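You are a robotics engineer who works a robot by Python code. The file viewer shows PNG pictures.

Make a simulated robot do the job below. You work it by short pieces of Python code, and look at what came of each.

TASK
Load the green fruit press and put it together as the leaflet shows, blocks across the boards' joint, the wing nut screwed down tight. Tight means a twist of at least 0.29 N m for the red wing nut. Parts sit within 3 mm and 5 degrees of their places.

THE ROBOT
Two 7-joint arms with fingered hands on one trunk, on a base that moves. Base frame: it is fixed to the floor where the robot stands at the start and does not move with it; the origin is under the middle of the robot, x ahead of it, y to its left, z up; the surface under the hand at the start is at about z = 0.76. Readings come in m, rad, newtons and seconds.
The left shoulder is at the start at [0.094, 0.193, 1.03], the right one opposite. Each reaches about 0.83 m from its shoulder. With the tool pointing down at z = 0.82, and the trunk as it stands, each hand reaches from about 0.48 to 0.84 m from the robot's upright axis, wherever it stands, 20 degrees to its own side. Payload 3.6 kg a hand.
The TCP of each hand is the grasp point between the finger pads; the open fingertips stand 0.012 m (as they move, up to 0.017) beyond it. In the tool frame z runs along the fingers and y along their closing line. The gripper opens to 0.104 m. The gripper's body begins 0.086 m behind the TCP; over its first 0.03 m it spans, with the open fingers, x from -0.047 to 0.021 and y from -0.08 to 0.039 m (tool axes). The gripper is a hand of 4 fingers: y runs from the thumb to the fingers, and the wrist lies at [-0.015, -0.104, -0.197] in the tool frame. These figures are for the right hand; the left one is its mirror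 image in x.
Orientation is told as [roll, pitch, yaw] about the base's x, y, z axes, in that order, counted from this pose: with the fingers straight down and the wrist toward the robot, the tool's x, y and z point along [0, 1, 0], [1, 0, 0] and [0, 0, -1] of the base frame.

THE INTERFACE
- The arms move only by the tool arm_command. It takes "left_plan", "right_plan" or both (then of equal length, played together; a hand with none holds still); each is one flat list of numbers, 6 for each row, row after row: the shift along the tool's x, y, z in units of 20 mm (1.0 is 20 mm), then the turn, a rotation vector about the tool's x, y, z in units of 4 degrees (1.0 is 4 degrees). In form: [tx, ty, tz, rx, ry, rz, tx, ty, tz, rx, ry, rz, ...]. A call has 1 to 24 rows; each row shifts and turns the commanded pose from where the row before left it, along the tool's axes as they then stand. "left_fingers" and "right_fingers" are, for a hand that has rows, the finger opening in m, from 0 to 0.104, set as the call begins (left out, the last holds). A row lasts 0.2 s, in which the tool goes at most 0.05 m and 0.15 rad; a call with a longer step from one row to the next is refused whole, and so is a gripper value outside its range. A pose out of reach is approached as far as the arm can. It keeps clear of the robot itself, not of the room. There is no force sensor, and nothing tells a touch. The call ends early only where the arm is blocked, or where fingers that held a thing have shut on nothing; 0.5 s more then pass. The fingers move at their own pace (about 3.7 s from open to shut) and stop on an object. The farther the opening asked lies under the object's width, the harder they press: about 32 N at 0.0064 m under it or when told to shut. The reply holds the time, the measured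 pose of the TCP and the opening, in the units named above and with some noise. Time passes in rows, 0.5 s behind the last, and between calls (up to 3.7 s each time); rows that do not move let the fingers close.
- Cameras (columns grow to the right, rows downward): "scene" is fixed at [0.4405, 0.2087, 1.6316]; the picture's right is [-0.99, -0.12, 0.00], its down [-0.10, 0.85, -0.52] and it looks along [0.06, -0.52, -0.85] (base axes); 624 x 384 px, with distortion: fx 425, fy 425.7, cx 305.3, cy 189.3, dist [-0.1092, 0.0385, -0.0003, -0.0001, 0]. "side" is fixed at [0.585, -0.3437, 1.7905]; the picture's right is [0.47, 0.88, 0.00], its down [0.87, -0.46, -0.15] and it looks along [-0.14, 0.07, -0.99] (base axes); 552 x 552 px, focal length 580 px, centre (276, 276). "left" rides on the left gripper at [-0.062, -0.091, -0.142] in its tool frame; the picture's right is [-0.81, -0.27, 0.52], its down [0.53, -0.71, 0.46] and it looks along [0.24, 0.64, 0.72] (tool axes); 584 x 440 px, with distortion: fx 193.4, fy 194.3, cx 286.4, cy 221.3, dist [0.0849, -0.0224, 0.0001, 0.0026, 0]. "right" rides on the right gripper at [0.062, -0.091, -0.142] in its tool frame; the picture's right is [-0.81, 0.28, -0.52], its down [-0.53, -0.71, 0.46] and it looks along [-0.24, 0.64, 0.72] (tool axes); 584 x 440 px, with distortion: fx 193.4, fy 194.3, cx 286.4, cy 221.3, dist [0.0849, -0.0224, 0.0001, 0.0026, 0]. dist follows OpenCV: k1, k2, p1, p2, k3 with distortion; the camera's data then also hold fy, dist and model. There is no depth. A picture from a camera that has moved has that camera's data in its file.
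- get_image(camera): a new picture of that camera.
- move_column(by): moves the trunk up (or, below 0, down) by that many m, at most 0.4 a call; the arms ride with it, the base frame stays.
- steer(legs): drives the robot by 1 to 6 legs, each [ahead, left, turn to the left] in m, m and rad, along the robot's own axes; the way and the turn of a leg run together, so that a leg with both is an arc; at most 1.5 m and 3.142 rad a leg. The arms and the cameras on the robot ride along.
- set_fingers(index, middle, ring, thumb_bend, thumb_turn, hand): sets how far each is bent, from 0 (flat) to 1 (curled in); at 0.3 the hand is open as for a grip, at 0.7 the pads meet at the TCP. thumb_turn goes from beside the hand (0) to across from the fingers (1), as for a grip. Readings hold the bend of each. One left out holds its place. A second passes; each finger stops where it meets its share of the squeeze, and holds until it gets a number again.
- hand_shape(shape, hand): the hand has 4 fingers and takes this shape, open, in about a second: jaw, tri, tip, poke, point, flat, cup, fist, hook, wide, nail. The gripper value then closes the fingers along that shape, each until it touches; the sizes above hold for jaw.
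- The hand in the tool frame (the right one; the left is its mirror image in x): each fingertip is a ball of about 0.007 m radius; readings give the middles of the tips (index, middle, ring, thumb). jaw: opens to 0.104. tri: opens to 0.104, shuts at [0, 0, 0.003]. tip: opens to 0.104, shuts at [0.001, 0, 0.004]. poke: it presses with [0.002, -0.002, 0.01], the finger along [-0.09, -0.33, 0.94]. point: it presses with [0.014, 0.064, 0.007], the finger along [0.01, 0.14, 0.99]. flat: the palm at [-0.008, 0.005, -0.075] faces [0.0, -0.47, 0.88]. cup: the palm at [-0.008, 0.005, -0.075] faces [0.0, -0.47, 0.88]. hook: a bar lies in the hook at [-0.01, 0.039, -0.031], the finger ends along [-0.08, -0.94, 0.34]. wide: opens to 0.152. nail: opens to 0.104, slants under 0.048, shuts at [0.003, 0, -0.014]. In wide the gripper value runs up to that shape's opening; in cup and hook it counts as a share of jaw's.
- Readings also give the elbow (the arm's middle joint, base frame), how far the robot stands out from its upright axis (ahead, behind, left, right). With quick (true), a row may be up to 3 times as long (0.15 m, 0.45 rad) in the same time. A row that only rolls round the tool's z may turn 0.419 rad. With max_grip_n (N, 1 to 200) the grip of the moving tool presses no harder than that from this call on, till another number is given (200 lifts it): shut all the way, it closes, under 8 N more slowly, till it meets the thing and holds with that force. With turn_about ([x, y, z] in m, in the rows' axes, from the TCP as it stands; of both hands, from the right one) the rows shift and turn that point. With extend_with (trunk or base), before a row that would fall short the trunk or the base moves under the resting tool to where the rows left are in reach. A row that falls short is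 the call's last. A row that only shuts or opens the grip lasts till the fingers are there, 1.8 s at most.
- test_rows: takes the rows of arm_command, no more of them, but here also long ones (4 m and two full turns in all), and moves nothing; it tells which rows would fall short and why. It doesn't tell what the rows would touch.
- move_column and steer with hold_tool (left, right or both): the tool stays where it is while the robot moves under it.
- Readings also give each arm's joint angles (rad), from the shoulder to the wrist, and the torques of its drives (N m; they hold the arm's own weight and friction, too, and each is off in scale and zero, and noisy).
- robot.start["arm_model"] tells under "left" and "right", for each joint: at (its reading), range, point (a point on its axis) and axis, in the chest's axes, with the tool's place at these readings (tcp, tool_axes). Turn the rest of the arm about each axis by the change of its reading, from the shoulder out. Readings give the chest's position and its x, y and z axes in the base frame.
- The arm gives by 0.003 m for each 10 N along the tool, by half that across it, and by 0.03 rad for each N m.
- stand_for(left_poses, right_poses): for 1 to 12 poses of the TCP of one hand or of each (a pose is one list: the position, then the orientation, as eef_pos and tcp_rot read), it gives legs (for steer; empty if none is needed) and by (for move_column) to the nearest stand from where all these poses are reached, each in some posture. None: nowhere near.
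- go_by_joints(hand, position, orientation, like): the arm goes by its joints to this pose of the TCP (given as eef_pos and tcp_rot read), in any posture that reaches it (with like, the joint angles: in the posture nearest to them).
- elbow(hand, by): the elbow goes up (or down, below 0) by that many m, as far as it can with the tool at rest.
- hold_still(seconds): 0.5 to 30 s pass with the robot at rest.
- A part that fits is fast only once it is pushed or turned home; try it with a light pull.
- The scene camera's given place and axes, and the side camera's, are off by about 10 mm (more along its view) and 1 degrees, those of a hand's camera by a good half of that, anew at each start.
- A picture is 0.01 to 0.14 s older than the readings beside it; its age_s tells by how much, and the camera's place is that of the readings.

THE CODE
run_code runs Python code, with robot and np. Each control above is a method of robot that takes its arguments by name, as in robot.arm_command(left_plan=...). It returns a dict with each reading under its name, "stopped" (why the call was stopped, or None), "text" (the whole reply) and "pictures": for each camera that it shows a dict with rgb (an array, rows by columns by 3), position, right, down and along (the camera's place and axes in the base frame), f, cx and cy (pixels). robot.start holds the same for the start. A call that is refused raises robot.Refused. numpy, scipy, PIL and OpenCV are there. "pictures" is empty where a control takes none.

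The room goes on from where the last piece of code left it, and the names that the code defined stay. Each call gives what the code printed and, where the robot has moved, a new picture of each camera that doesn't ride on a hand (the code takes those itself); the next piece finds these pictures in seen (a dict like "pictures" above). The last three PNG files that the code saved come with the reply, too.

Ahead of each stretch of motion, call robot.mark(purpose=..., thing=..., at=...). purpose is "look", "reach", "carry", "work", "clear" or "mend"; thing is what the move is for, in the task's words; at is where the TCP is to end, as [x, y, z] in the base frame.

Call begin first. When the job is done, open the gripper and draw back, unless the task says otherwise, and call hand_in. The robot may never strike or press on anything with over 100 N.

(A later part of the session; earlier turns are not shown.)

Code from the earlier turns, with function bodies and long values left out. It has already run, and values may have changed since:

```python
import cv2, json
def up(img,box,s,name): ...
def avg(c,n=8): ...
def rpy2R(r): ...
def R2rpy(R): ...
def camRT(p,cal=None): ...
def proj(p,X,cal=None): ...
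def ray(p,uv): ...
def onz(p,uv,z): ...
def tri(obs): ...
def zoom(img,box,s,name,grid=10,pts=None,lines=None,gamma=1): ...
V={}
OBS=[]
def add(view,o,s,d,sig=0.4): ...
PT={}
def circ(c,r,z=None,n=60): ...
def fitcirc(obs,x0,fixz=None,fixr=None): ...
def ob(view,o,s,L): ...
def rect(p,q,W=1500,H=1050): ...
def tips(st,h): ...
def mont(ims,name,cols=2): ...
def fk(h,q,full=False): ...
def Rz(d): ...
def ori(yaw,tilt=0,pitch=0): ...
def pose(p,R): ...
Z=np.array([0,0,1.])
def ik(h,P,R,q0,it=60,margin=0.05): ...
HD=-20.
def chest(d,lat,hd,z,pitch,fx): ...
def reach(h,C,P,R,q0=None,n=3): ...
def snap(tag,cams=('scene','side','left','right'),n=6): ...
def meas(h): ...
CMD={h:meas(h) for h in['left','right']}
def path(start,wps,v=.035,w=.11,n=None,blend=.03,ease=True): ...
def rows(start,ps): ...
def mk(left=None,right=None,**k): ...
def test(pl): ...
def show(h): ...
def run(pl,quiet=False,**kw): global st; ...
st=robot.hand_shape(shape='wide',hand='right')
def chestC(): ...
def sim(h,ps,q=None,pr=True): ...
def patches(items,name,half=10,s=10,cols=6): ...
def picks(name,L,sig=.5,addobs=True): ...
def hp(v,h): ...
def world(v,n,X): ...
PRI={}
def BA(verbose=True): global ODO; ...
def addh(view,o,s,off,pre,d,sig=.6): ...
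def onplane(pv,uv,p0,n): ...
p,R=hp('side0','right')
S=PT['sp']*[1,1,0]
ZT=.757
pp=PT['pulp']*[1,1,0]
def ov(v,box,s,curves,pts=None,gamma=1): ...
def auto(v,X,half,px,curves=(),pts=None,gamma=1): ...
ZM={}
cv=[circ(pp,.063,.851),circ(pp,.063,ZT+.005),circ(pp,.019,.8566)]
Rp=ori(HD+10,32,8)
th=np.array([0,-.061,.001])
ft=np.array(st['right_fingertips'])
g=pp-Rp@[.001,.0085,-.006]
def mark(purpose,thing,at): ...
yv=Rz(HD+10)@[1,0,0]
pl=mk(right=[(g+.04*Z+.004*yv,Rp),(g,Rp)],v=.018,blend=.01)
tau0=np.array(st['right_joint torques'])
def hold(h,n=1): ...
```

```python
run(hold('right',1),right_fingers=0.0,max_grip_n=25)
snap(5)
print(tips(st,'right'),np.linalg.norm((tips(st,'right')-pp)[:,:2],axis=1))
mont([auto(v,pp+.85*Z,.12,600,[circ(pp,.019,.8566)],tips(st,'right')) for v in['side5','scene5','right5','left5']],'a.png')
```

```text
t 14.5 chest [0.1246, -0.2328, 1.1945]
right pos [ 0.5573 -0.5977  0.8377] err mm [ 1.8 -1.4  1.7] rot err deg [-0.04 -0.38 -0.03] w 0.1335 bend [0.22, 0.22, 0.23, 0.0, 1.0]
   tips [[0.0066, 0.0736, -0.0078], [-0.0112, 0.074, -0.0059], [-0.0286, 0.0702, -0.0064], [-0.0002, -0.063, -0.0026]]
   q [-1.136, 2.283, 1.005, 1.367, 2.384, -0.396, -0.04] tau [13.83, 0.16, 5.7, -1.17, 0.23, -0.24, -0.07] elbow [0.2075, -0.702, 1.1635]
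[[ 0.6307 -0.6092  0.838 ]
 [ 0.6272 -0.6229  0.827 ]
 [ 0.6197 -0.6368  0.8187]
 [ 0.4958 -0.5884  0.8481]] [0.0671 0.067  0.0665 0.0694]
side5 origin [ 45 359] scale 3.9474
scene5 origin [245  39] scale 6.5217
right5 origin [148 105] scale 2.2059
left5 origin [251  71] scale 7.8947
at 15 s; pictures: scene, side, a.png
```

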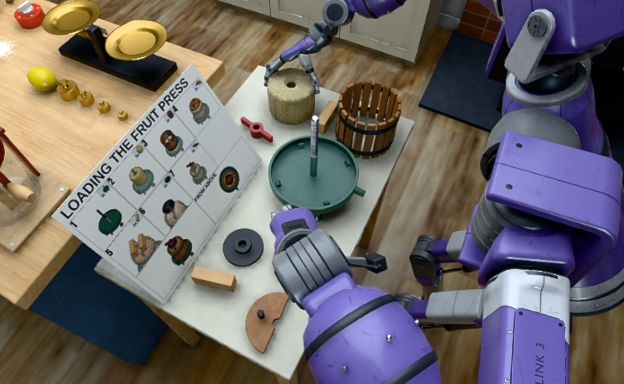

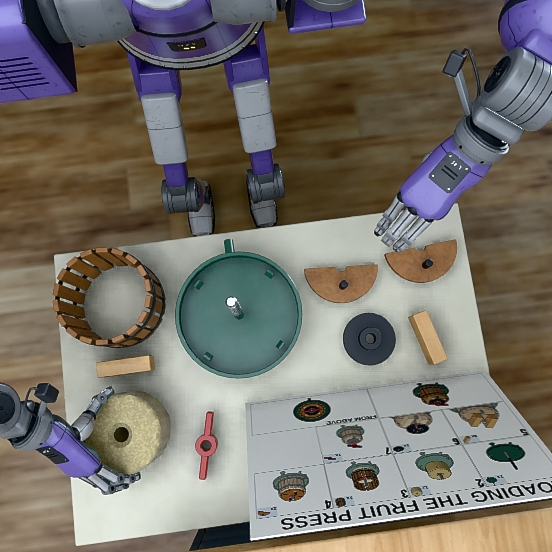

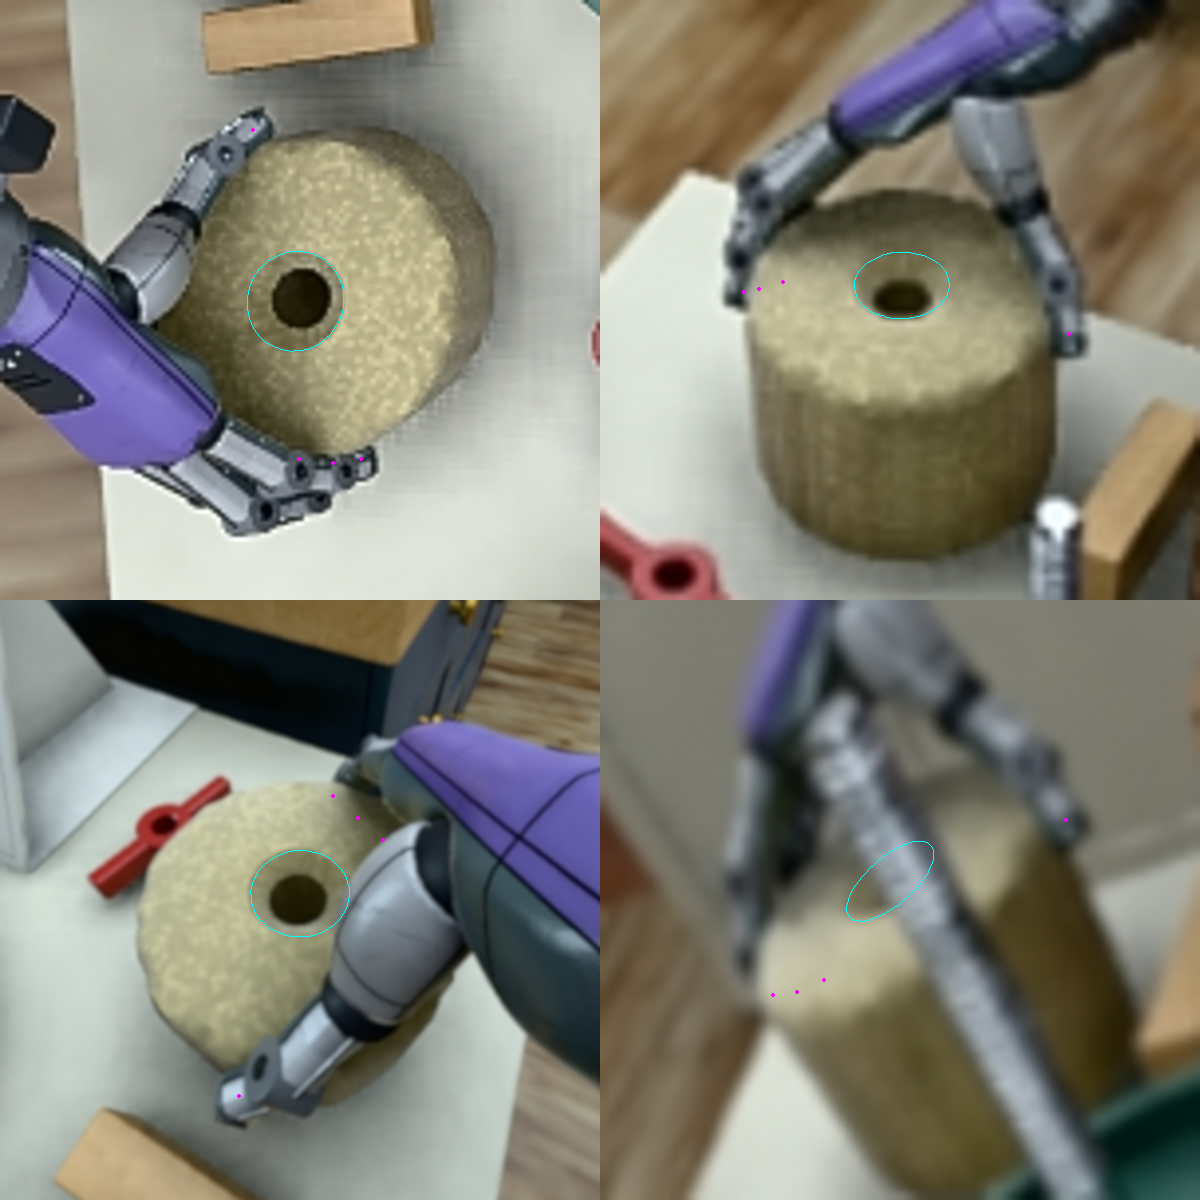

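```python
mark('carry','fruit pulp',g+S-pp+.055*Z)
run(mk(right=[(g+.035*Z,Rp)],v=.012))
snap(6)
d=meas('right')[0]-hp('side5','right')[0]
def pulpcv(c): return [circ(c,.019),circ(c-.006*Z,.063),circ(c-.0946*Z,.063)]
mont([auto(v,pp+.87*Z,.12,600,pulpcv(pp+.8566*Z+d),tips(st,'right')) for v in['side6','scene6','right6','left6']],'a.png')
```

```text
t 16.0 chest [0.1267, -0.2335, 1.1955]
right pos [ 0.5559 -0.5967  0.8721] err mm [ 0.4 -0.4  1.1] rot err deg [0.03 0.02 0.08] w 0.1325 bend [0.23, 0.22, 0.23, 0.0, 1.0]
   tips [[0.0056, 0.0719, -0.0071], [-0.0118, 0.0738, -0.006], [-0.0286, 0.0702, -0.0064], [-0.0013, -0.0628, -0.0022]]
   q [-1.019, 2.262, 0.951, 1.431, 2.349, -0.428, 0.047] tau [20.76, 1.43, 12.26, -2.2, 1.03, 1.38, 0.21] elbow [0.2065, -0.7084, 1.1872]
side6 origin [ 40 358] scale 3.8462
scene6 origin [245  33] scale 6.5217
right6 origin [159 121] scale 2.3622
left6 origin [247  63] scale 7.6923
at 16 s; pictures: scene, side, a.png
```

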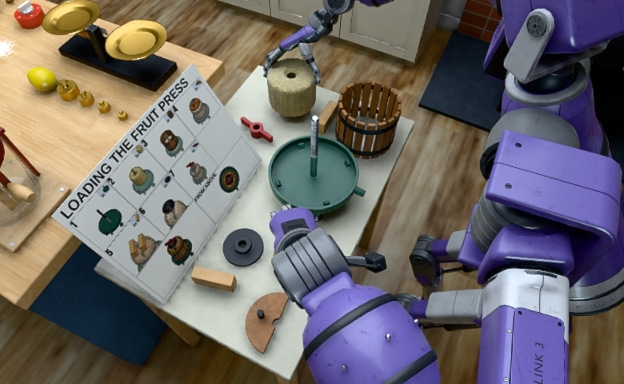

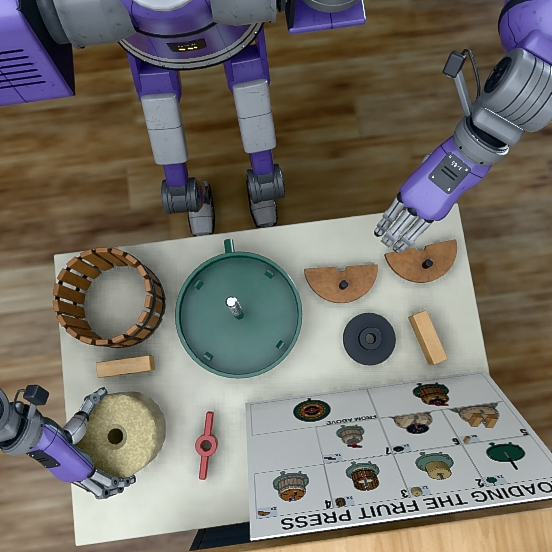

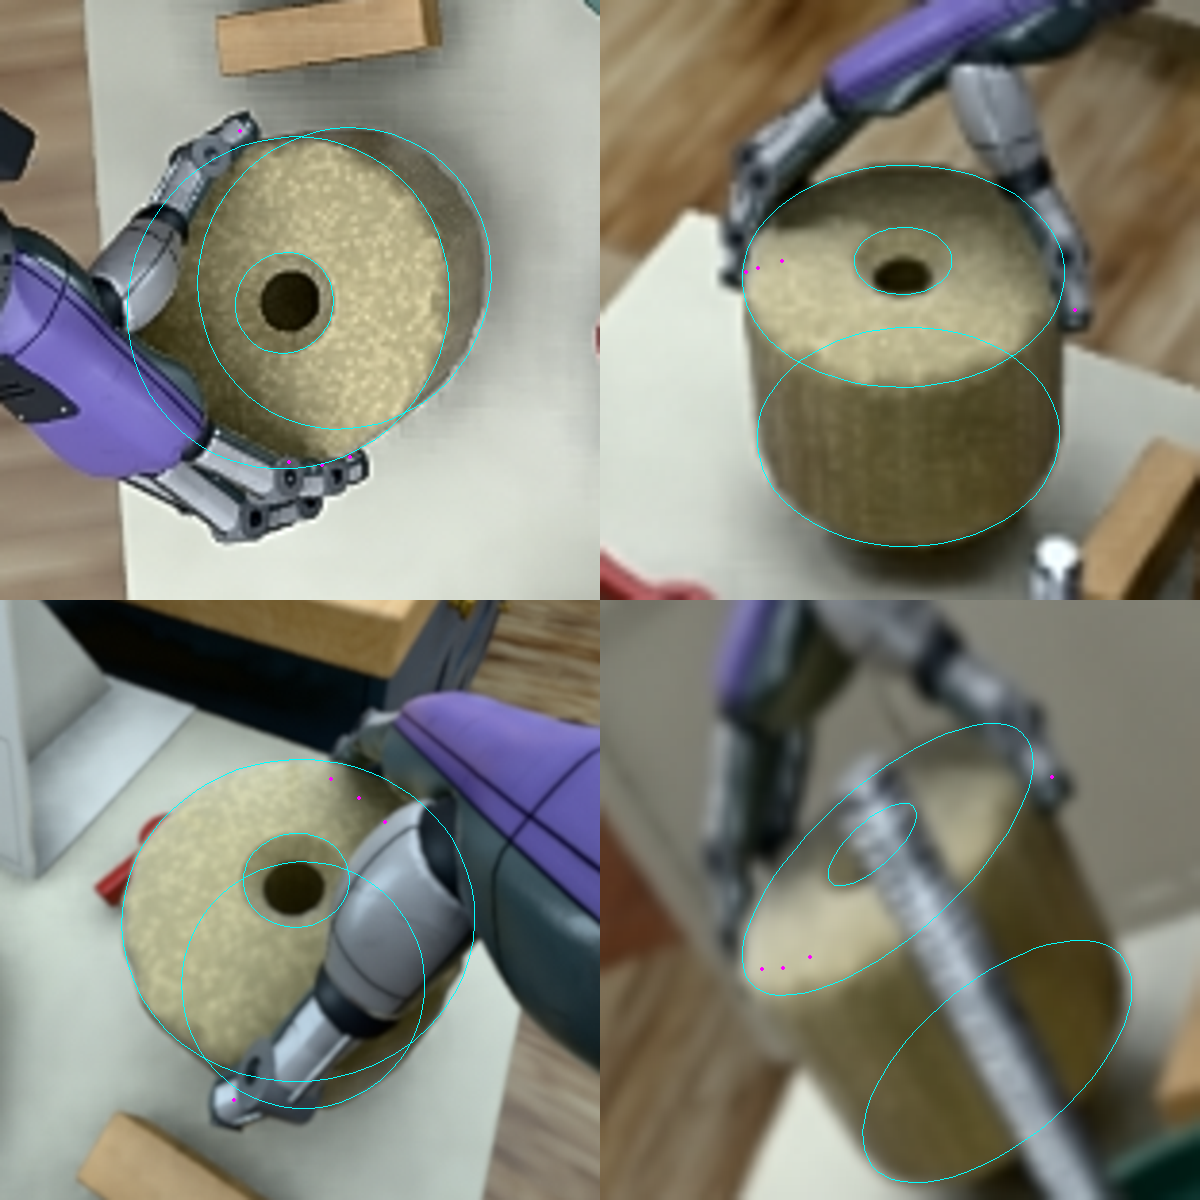

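```python
p,R=meas('right'); pulp_t=R.T@(pp+.8566*Z+d-p)   # pulp top centre in the tool frame
print(pulp_t)
for dy in [0,25]:
    R2=Rz(dy)@Rp; top=S+1.119*Z-R2@pulp_t
    pl=mk(right=[(g+.2*Z+.15*(S-pp),Rz(dy*.4)@Rp),(top-.42*(S-pp)+.01*Z,Rz(dy*.8)@Rp),(top,R2),(top-.21*Z,R2)],v=.04)
    test(pl); sim('right',pl['right'])
# tray floor height from the spindle's foot
mont([auto(v,S+.83*Z,.12,600,[circ(S,.0075,.811),circ(S,.1015,.827),circ(S,.079,.811)]) for v in['side6','scene6','right3','left6']],'a.png')
```

```text
[ 0.0094  0.0045 -0.0174]
18 rows: every row is in reach
right fingertips at the last pose, as now bent (base frame): [[0.547, -0.359, 0.891], [0.545, -0.373, 0.88], [0.538, -0.386, 0.872], [0.414, -0.339, 0.901]]
right [-0.91  2.51  0.88  2.21  0.5  -0.61  2.25] 0.0004 elbow [ 0.2687 -0.6672  1.2199] wrist [ 0.3746 -0.4485  1.0626]
17 rows: every row is in reach
right fingertips at the last pose, as now bent (base frame): [[0.545, -0.33, 0.891], [0.549, -0.344, 0.88], [0.548, -0.359, 0.872], [0.415, -0.369, 0.901]]
right [-0.82  2.57  0.77  1.99  1.48 -0.18  1.  ] 0.0005 elbow [ 0.278  -0.6553  1.243 ] wrist [ 0.427  -0.4851  1.0624]
side6 origin [167 242] scale 4.1667
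scene6 origin [263 119] scale 5.8824
right3 origin [-65 251] scale 2.7273
left6 origin [272 111] scale 5.8824
at 16 s; pictures: scene, side, a.png
```

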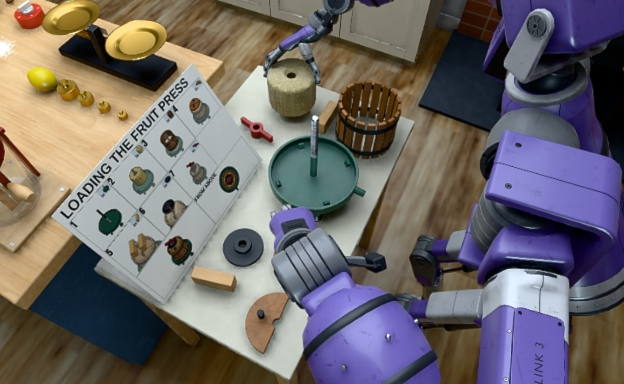

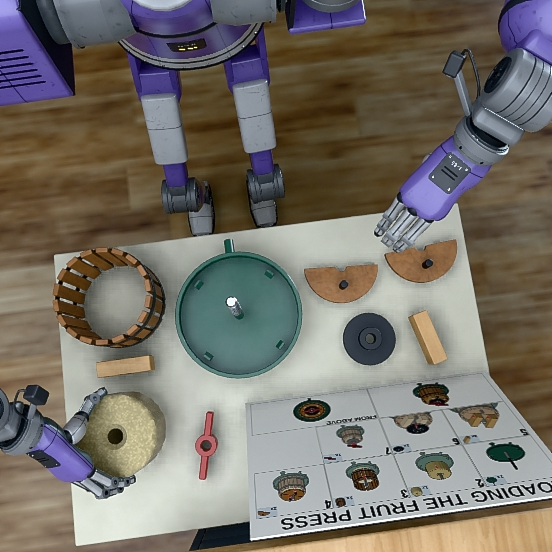

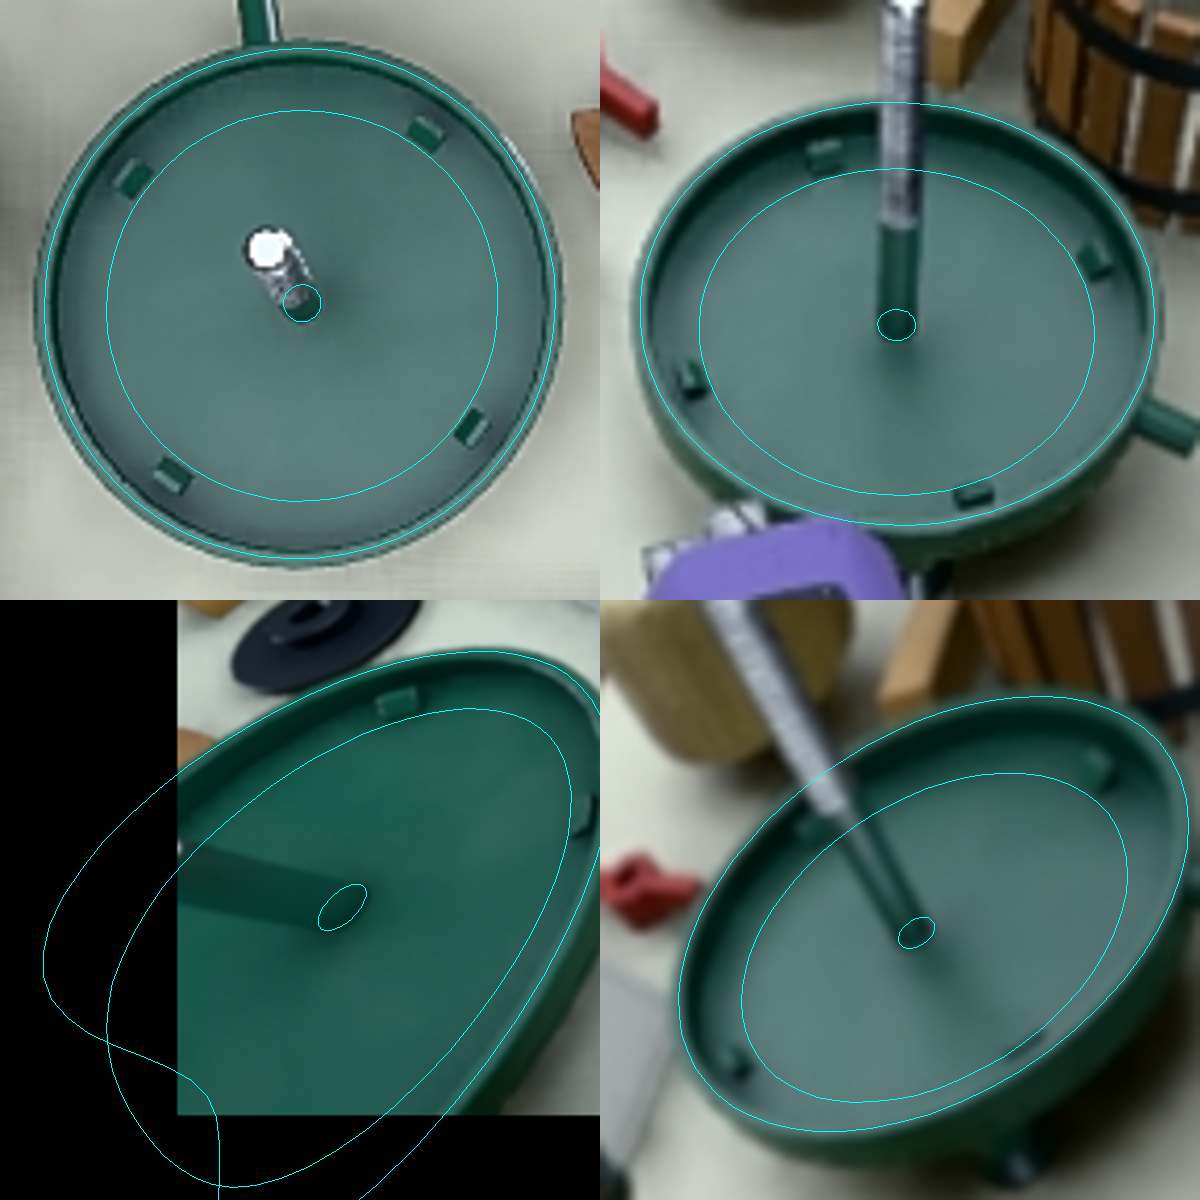

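```python
ZF=.811
R2=Rp; top=S+1.119*Z-R2@pulp_t
run(mk(right=[(g+.2*Z+.15*(S-pp),Rp),(top-.42*(S-pp)+.01*Z,Rp),(top,R2)],v=.036))
snap(7)
p,R=meas('right'); c=p+R@pulp_t; print(c-S)
mont([auto(v,c-.05*Z,.12,600,pulpcv(c),[PT['sp']]) for v in['side7','scene7','right7','left7']],'a.png')
```

```text
STOPPED stopped in row 6 (right hand): the held thing left the tool; the commanded pose is now the measured one
t: 17.6
left_eef_pos: [0.4757, -0.0626, 0.9999]
left_tcp_rot: [0.001, 0.002, -1.22]
left_width: 0.1039
left_shape: jaw
left_bend: [0.3, 0.3, 0.3, 0.3, 0.97]
left_fingertips: [[-0.006, 0.0581, 0.003], [0.0104, 0.0589, 0.0041], [0.0281, 0.06, 0.0005], [-0.0001, -0.0581, 0.0025]]
left_joint angles: [1.918, 1.85, -1.424, 2.429, 1.829, -0.956, -0.36]
left_joint torques: [1.65, 1.79, 6.42, 0.08, 0.38, 0.65, -0.14]
left_elbow: [0.2573, 0.2503, 1.1952]
right_eef_pos: [0.5397, -0.5487, 1.0379]
right_tcp_rot: [0.556, 0.135, -0.172]
right_width: 0.1166
right_shape: wide
right_bend: [0.26, 0.26, 0.27, 0.38, 0.97]
right_fingertips: [[0.0063, 0.0667, -0.0021], [-0.0111, 0.0654, 0.0002], [-0.0271, 0.065, -0.0027], [-0.0003, -0.0615, 0.0016]]
right_joint angles: [-0.445, 2.251, 0.724, 1.747, 2.25, -0.545, 0.457]
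right_joint torques: [13.05, 4.95, 7.9, -3.94, 0.33, 0.72, -0.14]
right_elbow: [0.1688, -0.6969, 1.3008]
right joints allow a turn about the tool's z of: [1.571, -1.745]
trunk travel left (down, up): [-0.418, 0.118]
robot x, y, heading: [0.0777, -0.2149, -0.348]
stands out: [0.636, 0.26, 0.567, 0.501]
chest position: [0.125, -0.2327, 1.1966]
chest axes: [[0.8409, -0.3035, -0.4482], [0.3394, 0.9407, -0.0003], [0.4217, -0.1518, 0.894]]
stopped in row 6 (right hand): the held thing left the tool; the commanded pose is now the measured one
t 17.6 chest [0.125, -0.2327, 1.1966]
right pos [ 0.5397 -0.5487  1.0379] err mm [  64.7 -201.4  -62.2] rot err deg [-0.19 -0.24  0.16] w 0.1166 bend [0.26, 0.26, 0.27, 0.38, 0.97]
   tips [[0.0063, 0.0667, -0.0021], [-0.0111, 0.0654, 0.0002], [-0.0271, 0.065, -0.0027], [-0.0003, -0.0615, 0.0016]]
   q [-0.445, 2.251, 0.724, 1.747, 2.25, -0.545, 0.457] tau [13.05, 4.95, 7.9, -3.94, 0.33, 0.72, -0.14] elbow [0.1688, -0.6969, 1.3008]
[ 0.0646 -0.2013  1.0568]
side7 origin [ 26 327] scale 3.2967
scene7 origin [242  -4] scale 5.6604
right7 origin [173 149] scale 2.6786
left7 origin [209   3] scale 5.8824
at 19 s; pictures: scene, side, a.png
```

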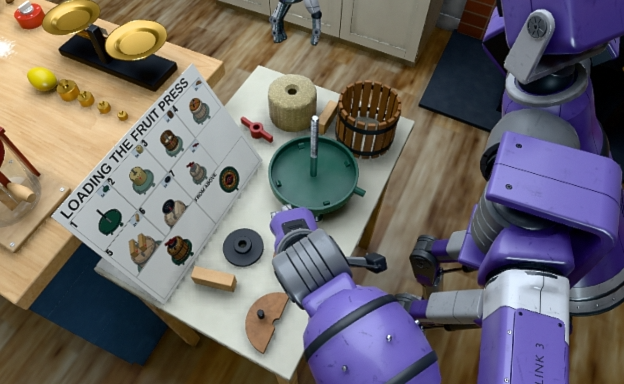

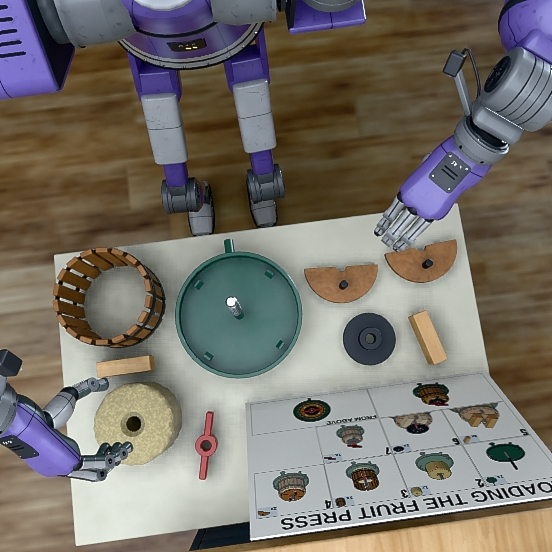

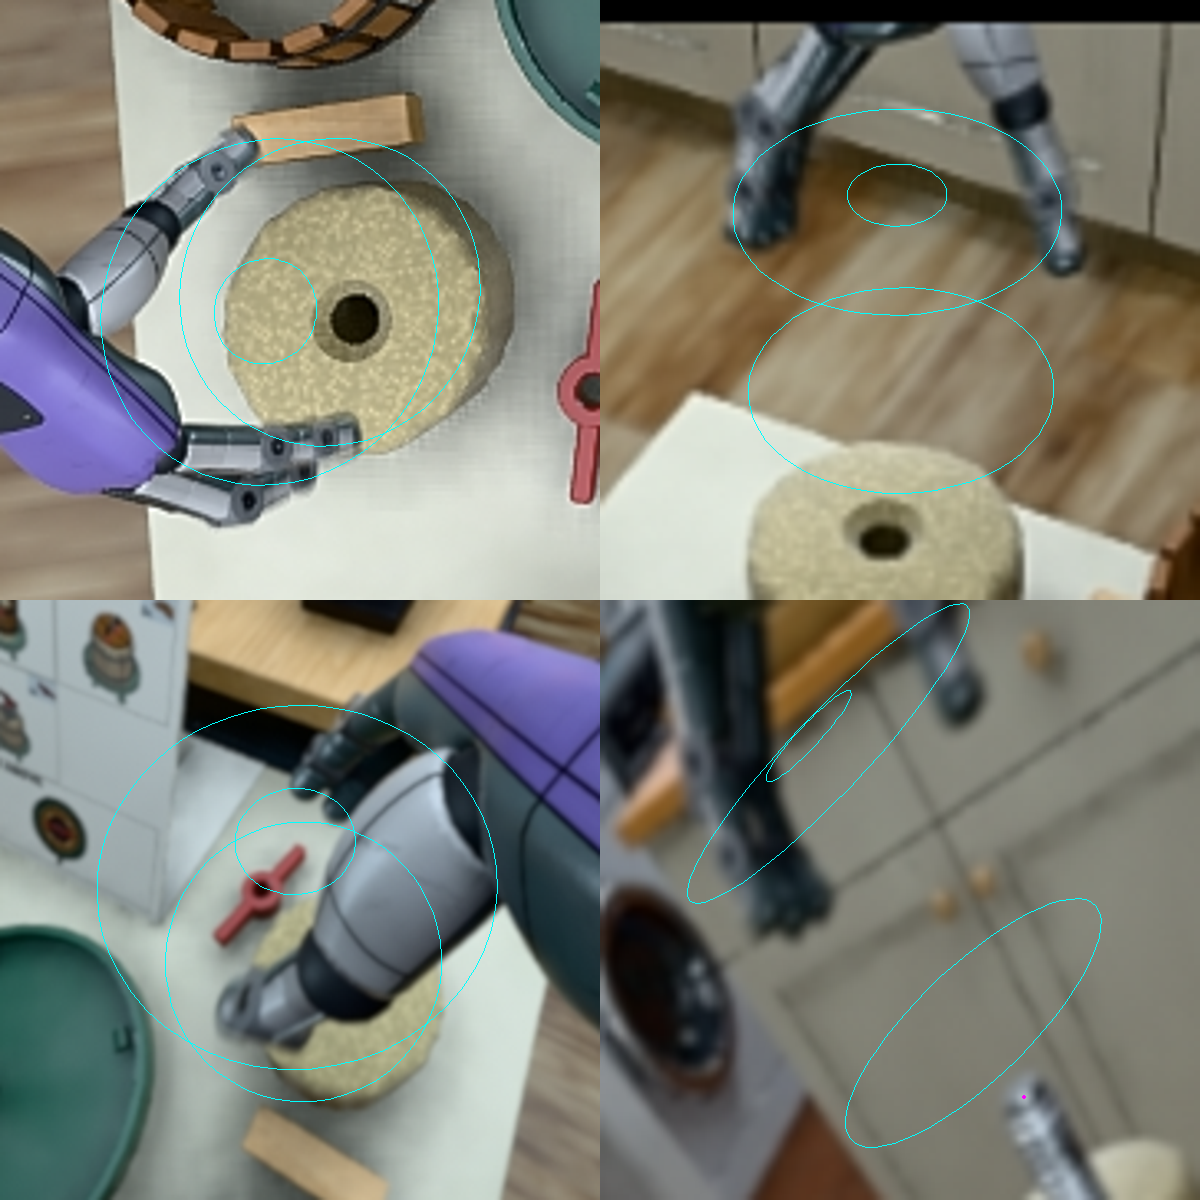

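```python
CMD['right']=meas('right')
snap(8)
def jac(h,s):
    C=np.array(s['chest axes']).T; p,r,pts,axs=fk(h,s[h+'_joint angles'],True)
    return np.r_[C@np.cross(axs,p-pts).T,C@axs.T]
s6=V['side6']['st']; J=jac('right',s6); print('Jz',J[2],'dtau',np.array(s6['right_joint torques'])-tau0, (np.array(s6['right_joint torques'])-tau0)/J[2])
pp2=onz(V['side8'],(133.2,424.6),.8566); print(pp2)
mont([auto(v,pp2-.03*Z,.11,600,pulpcv(pp2),[PT[k] for k in('R2','R3','R4','nut')]) for v in['side8','scene8','right8','left8']],'a.png')
def seg(a,b,r,n=8): return np.c_[np.linspace(a,b,n),np.full(n,r)]
HM=dict(thumb=np.r_[seg([0,-.0835,-.015],[0,-.064,-.0266],.0075),seg([0,-.064,-.0266],[.001,-.0457,-.0516],.008),seg([.002,-.04,-.064],[.005,-.028,-.09],.015)],
 index=np.r_[seg([.006,.0828,-.014],[.006,.0796,-.0287],.007),seg([.006,.0796,-.0287],[.007,.0675,-.05],.0075),seg([.007,.0675,-.05],[.007,.0337,-.0736],.008)],
 middle=np.r_[seg([-.0103,.0836,-.0124],[-.011,.085,-.029],.007),seg([-.011,.085,-.029],[-.013,.075,-.05],.0075),seg([-.013,.075,-.05],[-.015,.034,-.074],.008)],
 ring=np.r_[seg([-.0276,.0836,-.0174],[-.03,.079,-.033],.007),seg([-.03,.079,-.033],[-.032,.064,-.053],.0075),seg([-.032,.064,-.053],[-.036,.028,-.078],.008)],
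 palm=np.r_[seg([-.037,.012,-.082],[.012,.012,-.082],.011),seg([-.037,.012,-.082],[-.037,-.04,-.115],.011)])
def cyl_d(X,r=.062):
    a=np.linalg.norm(X[:,:2],axis=1)-r; b=X[:,2]
    return np.where((a>0)&(b>0),np.hypot(a,b),np.maximum(a,b))
for tilt,pit,dep,cx,cy in [(32,8,.0085,.001,.0085),(36,5,.02,.001,.008),(36,5,.022,.003,.009),(40,5,.022,.003,.009),(40,3,.024,.003,.008),(45,3,.024,.004,.008),(45,6,.024,.004,.009),(40,0,.026,.003,.007)]:
    R=ori(0,tilt,pit); gg=-R@[cx,cy,-.006]; gg[2]=-dep-(R@[0,-.062,-.0026])[2]
    print(tilt,pit,dep,cx,cy,{k:round(1e3*float((cyl_d(gg+m[:,:3]@R.T)-m[:,3]).min()),1) for k,m in HM.items()},(gg+np.array(s6['right_fingertips'])@R.T).round(3).tolist())
```

```text
Jz [ 0.5114  0.0004  0.3922 -0.0253  0.0737  0.0665  0.0244] dtau [ 4.99  2.02  5.13 -0.78  0.84  0.8   0.25] [   9.7571 5558.2191   13.0814   30.8737   11.3908   12.0316   10.2291]
[ 0.5596 -0.5749  0.8566]
side8 origin [ 70 355] scale 4.4118
scene8 origin [250  56] scale 7.1429
right8 origin [242 236] scale 5.0847
left8 origin [259  85] scale 8.5714
32 8 0.0085 0.001 0.0085 {'thumb': 6.6, 'index': 2.4, 'middle': 6.4, 'ring': 6.8, 'palm': 19.6} [[0.063, 0.003, -0.02], [0.064, -0.011, -0.031], [0.059, -0.025, -0.039], [-0.071, 0.0, -0.009]]
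36 5 0.02 0.001 0.008 {'thumb': -1.1, 'index': 0.2, 'middle': 2.2, 'ring': 5.1, 'palm': 10.0} [[0.064, 0.003, -0.025], [0.065, -0.01, -0.036], [0.06, -0.024, -0.045], [-0.071, 0.0, -0.021]]
36 5 0.022 0.003 0.009 {'thumb': -1.1, 'index': -1.0, 'middle': 0.8, 'ring': 5.7, 'palm': 9.4} [[0.063, 0.001, -0.027], [0.064, -0.012, -0.038], [0.059, -0.026, -0.047], [-0.072, -0.001, -0.023]]
40 5 0.022 0.003 0.009 {'thumb': -1.6, 'index': -1.1, 'middle': 0.0, 'ring': 7.0, 'palm': 6.9} [[0.063, 0.001, -0.027], [0.064, -0.011, -0.039], [0.059, -0.024, -0.049], [-0.072, -0.001, -0.023]]
40 3 0.024 0.003 0.008 {'thumb': -2.7, 'index': -0.1, 'middle': 1.3, 'ring': 7.2, 'palm': 7.4} [[0.064, 0.001, -0.024], [0.065, -0.011, -0.036], [0.061, -0.024, -0.046], [-0.071, -0.001, -0.025]]
45 3 0.024 0.004 0.008 {'thumb': -2.9, 'index': 0.1, 'middle': 0.6, 'ring': 9.1, 'palm': 5.3} [[0.064, 0.0, -0.024], [0.065, -0.011, -0.037], [0.061, -0.023, -0.048], [-0.071, -0.001, -0.025]]
45 6 0.024 0.004 0.009 {'thumb': -3.6, 'index': -3.2, 'middle': -1.3, 'ring': 8.9, 'palm': 2.7} [[0.063, 0.0, -0.031], [0.063, -0.011, -0.044], [0.058, -0.023, -0.055], [-0.072, -0.001, -0.025]]
40 0 0.026 0.003 0.007 {'thumb': -3.1, 'index': 1.8, 'middle': 3.9, 'ring': 7.2, 'palm': 8.8} [[0.065, 0.001, -0.019], [0.067, -0.011, -0.031], [0.063, -0.024, -0.041], [-0.07, -0.001, -0.027]]
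at 21 s; pictures: a.png
```

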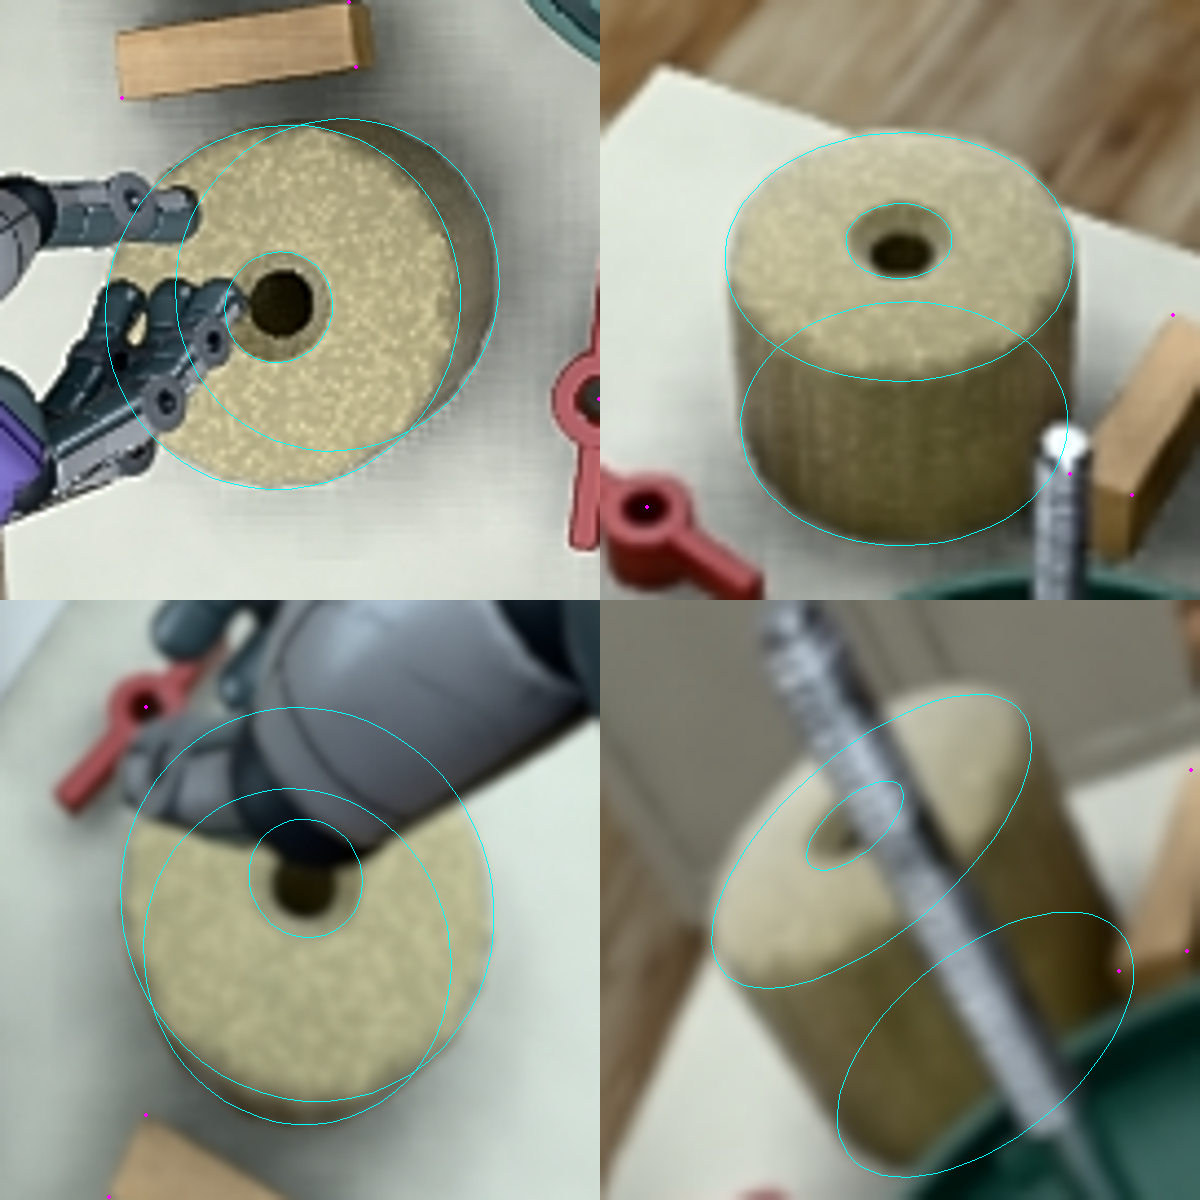

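```python
a=cv2.cvtColor(V['right5']['rgb'],cv2.COLOR_RGB2GRAY);b=cv2.cvtColor(V['right6']['rgb'],cv2.COLOR_RGB2GRAY)
p0=np.float32([[283,240],[240,230],[240,270],[280,205],[255,290],[310,215]])
p1,s_,e_=cv2.calcOpticalFlowPyrLK(a,b,p0,None,winSize=(21,21),maxLevel=2); print(p1-p0)
mont([zoom(V['right5'],(190,170,380,340),3.3,None),zoom(V['right6'],(190,170,380,340),3.3,None)],'a.png')
def armpts(h,q):
    C=chestC(); return fk(h,q,True)[2]@C[1].T+C[0]
for yaw in[5,15,25]:
  for tilt in [35,42]:
    for h,sg in(('right',1),('left',-1)):
        R=ori(yaw,sg*tilt,5); gg=pp2-R@[sg*.018,.007,-.003]-.02*Z
        q=sim(h,path(CMD[h],[(gg+.25*Z,R),(gg,R)]),pr=False); A=armpts(h,q); C=chestC()
        e=np.linalg.norm(C[1]@fk(h,q)[0]+C[0]-gg)
        F=np.linspace(A[5],A[3],20); sp=np.linspace(S+.81*Z,S+1.007*Z,20)
        print(yaw,tilt,h,q.round(2),round(e,4),'wr',A[5],'el',A[3],'spd',np.linalg.norm(F[:,None]-sp[None],axis=2).min().round(3))
```

```text
[[  0.2896   1.9426]
 [ 14.3731 -51.8994]
 [  0.6108   2.8815]
 [ -0.4628   2.1167]
 [  0.4807   2.5905]
 [ -0.255    0.2024]]
5 35 right [-1.15  2.38  0.92  1.19  2.86 -0.59 -0.63] 0.004 wr [ 0.4724 -0.7149  0.9938] el [ 0.2363 -0.6879  1.1591] spd 0.364
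5 35 left [ 1.59  0.06 -1.66  1.38  0.36 -1.12  2.31] 0.0002 wr [ 0.449  -0.4455  0.9861] el [ 0.4679 -0.1636  1.0499] spd 0.027
5 42 right [-1.15  2.37  0.94  1.2   2.86 -0.61 -0.57] 0.0133 wr [ 0.4698 -0.7167  0.9959] el [ 0.2325 -0.6902  1.1595] spd 0.366
5 42 left [ 1.52  0.1  -1.63  1.42  0.21 -1.05  2.41] 0.0002 wr [ 0.4461 -0.4296  0.9683] el [ 0.4636 -0.1476  1.0315] spd 0.032
15 35 right [-1.15  2.45  0.92  1.06  2.86 -0.76 -0.74] 0.0092 wr [ 0.4947 -0.7197  1.0025] el [ 0.2548 -0.6759  1.1583] spd 0.364
15 35 left [ 1.59 -0.02 -1.68  1.34  0.35 -1.27  2.48] 0.0002 wr [ 0.4283 -0.4666  0.9861] el [ 0.4585 -0.1862  1.0517] spd 0.041
15 42 right [-1.15  2.44  0.93  1.08  2.86 -0.78 -0.68] 0.0188 wr [ 0.4918 -0.7215  1.004 ] el [ 0.2509 -0.6786  1.1588] spd 0.366
15 42 left [ 1.53  0.02 -1.67  1.38  0.2  -1.22  2.58] 0.0002 wr [ 0.4226 -0.4515  0.9683] el [ 0.4556 -0.1715  1.0343] spd 0.047
25 35 right [-1.15  2.52  0.9   0.95  2.86 -0.9  -0.85] 0.0151 wr [ 0.5153 -0.7195  1.0107] el [ 0.2723 -0.6626  1.1574] spd 0.358
25 35 left [ 1.59 -0.11 -1.69  1.26  0.36 -1.4   2.6 ] 0.0002 wr [ 0.4115 -0.491   0.9861] el [ 0.4443 -0.2108  1.0516] spd 0.055
25 42 right [-1.15  2.57  0.89  0.9   2.86 -0.98 -0.77] 0.0226 wr [ 0.5265 -0.7169  1.0153] el [ 0.2819 -0.6545  1.1569] spd 0.352
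25 42 left [ 1.53 -0.08 -1.69  1.31  0.21 -1.37  2.71] 0.0002 wr [ 0.4033 -0.4771  0.9683] el [ 0.4426 -0.1984  1.0362] spd 0.06
at 21 s; pictures: a.png
```

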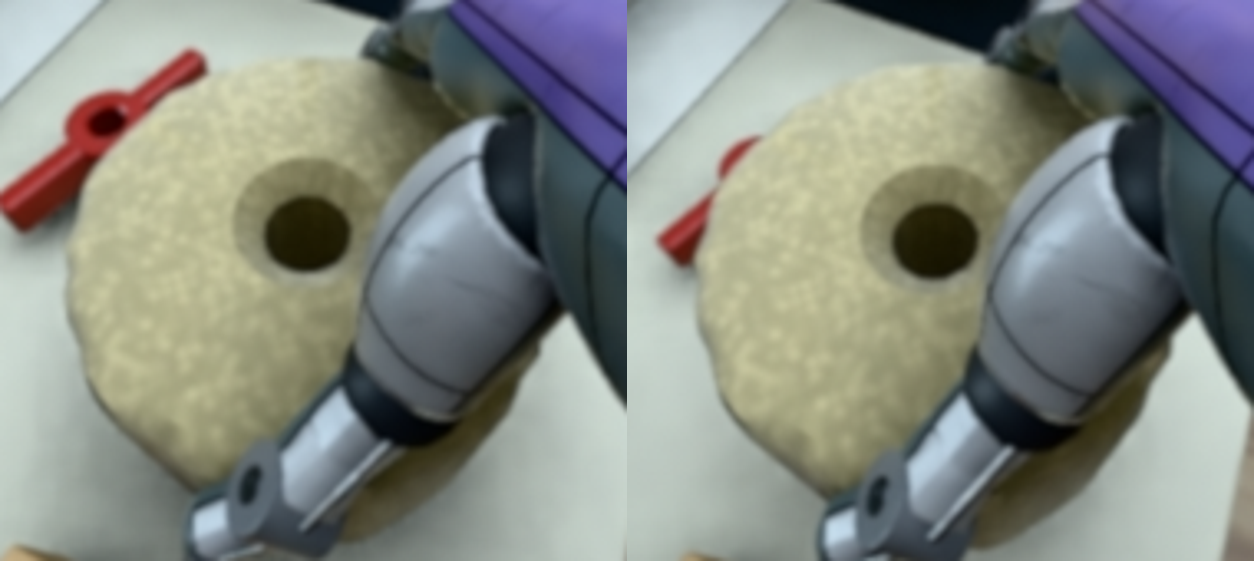

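```python
p,R=hp('side5','right')
for n,a,b in [('tIP',(457,285),(226,154)),('iDIP',(140,257),(346,469)),('iPIP',(161,205),(300,471))]:
    print(n,R.T@(tri([(V['scene5'],np.array([245,39])+np.array(a)/6.5217),(V['side5'],np.array([45,359])+np.array(b)/3.9474)])-p))
tilt,pit,dep,cx,cy=34,4,.017,.000,.0075
Rp=ori(HD+8,tilt,pit); gg=-Rp@[cx,cy,-.006]; gg[2]=-dep-(Rp@[0,-.062,-.0026])[2]
print({k:round(1e3*float((cyl_d(gg+m[:,:3]@Rp.T)-m[:,3]).min()),1) for k,m in HM.items()},(gg+np.array(s6['right_fingertips'])@Rp.T).round(3).tolist())
g=pp2+gg; yv=Rz(HD+8)@[1,0,0]
mark('mend','fruit pulp',g)
run(mk(right=[(g+.045*Z+.002*yv,Rp)],n=18),right_fingers=.152,max_grip_n=200)
```

```text
tIP [ 0.0037 -0.0585 -0.0225]
iDIP [ 0.0143  0.0719 -0.0233]
iPIP [ 0.0143  0.0628 -0.0448]
{'thumb': 0.8, 'index': 2.4, 'middle': 6.3, 'ring': 5.7, 'palm': 14.6} [[0.064, -0.009, -0.019], [0.062, -0.023, -0.03], [0.055, -0.036, -0.039], [-0.069, 0.016, -0.018]]
t 25.4 chest [0.1254, -0.2332, 1.1965]
right pos [ 0.5546 -0.5697  0.8776] err mm [ 0.   0.7 -0.5] rot err deg [-0.13 -0.2  -0.48] w 0.152 bend [0.14, 0.16, 0.13, 0.0, 1.0]
   tips [[0.0064, 0.0831, -0.0148], [-0.0109, 0.0823, -0.0123], [-0.0286, 0.083, -0.0168], [0.0, -0.0838, -0.0155]]
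   q [-0.963, 2.239, 0.874, 1.588, 2.234, -0.239, 0.215] tau [14.65, 1.68, 7.09, -2.37, -0.05, 0.83, -0.04] elbow [0.1977, -0.7086, 1.1963]
at 25 s; pictures: scene, side
```

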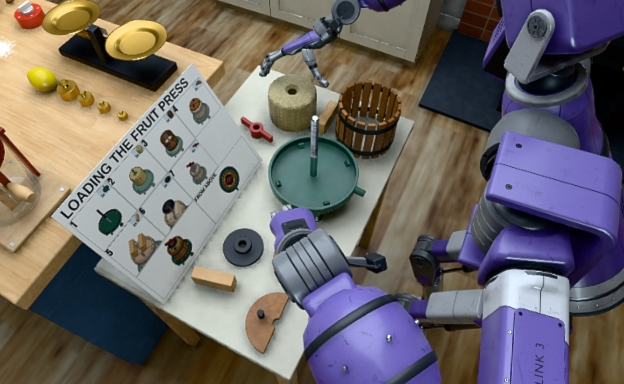

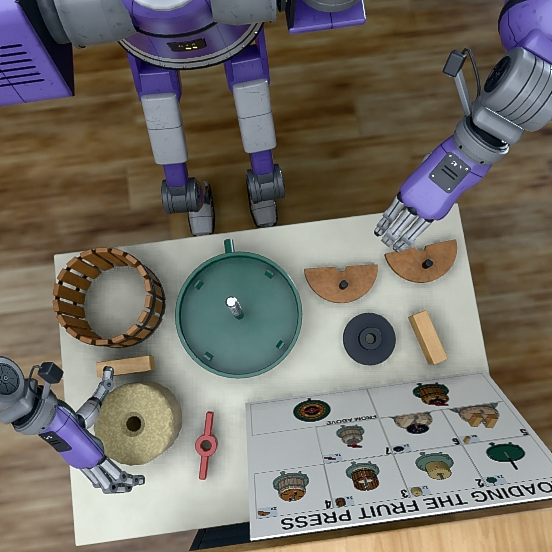

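```python
run(mk(right=[(g,Rp)],v=.016))
tau0=np.array(st['right_joint torques'])
run(hold('right',1),right_fingers=0.0)
snap(9)
print(tips(st,'right')-pp2,np.linalg.norm((tips(st,'right')-pp2)[:,:2],axis=1))
mont([auto(v,pp2,.11,600,[circ(pp2,.019,.8566)],tips(st,'right')) for v in['side9','scene9','right9','left9']],'a.png')
```

```text
t 26.8 chest [0.1253, -0.2331, 1.1965]
right pos [ 0.5536 -0.5703  0.8339] err mm [ 1.  -0.4  0.8] rot err deg [-0.09 -0.03 -0.37] w 0.152 bend [0.14, 0.16, 0.13, 0.0, 1.0]
   tips [[0.0064, 0.0831, -0.0148], [-0.0109, 0.0823, -0.0123], [-0.0286, 0.083, -0.0168], [0.0, -0.0838, -0.0155]]
   q [-1.136, 2.255, 0.976, 1.513, 2.248, -0.211, 0.122] tau [14.7, -0.31, 7.53, -1.6, 0.04, 0.64, -0.14] elbow [0.2016, -0.7076, 1.164]
t 28.5 chest [0.1259, -0.2325, 1.1947]
right pos [ 0.5545 -0.5715  0.836 ] err mm [ 1.9 -1.6  2.9] rot err deg [-0.07 -0.21 -0.78] w 0.1326 bend [0.24, 0.24, 0.24, 0.0, 1.0]
   tips [[0.0063, 0.0701, -0.0077], [-0.0117, 0.0709, -0.0046], [-0.0282, 0.0691, -0.0048], [0.0026, -0.0687, -0.0033]]
   q [-1.131, 2.255, 0.972, 1.511, 2.248, -0.204, 0.127] tau [12.55, 0.77, 4.96, 0.27, -0.19, -0.61, -0.25] elbow [0.2028, -0.7051, 1.1621]
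[[ 0.064  -0.0114 -0.0153]
 [ 0.061  -0.0242 -0.028 ]
 [ 0.0557 -0.0371 -0.0369]
 [-0.0716  0.0188 -0.0119]] [0.065  0.0657 0.0669 0.074 ]
side9 origin [ 63 355] scale 4.2857
scene9 origin [249  47] scale 6.9767
right9 origin [155 108] scale 2.3077
left9 origin [253  75] scale 8.3333
at 28 s; pictures: scene, side, a.png
```

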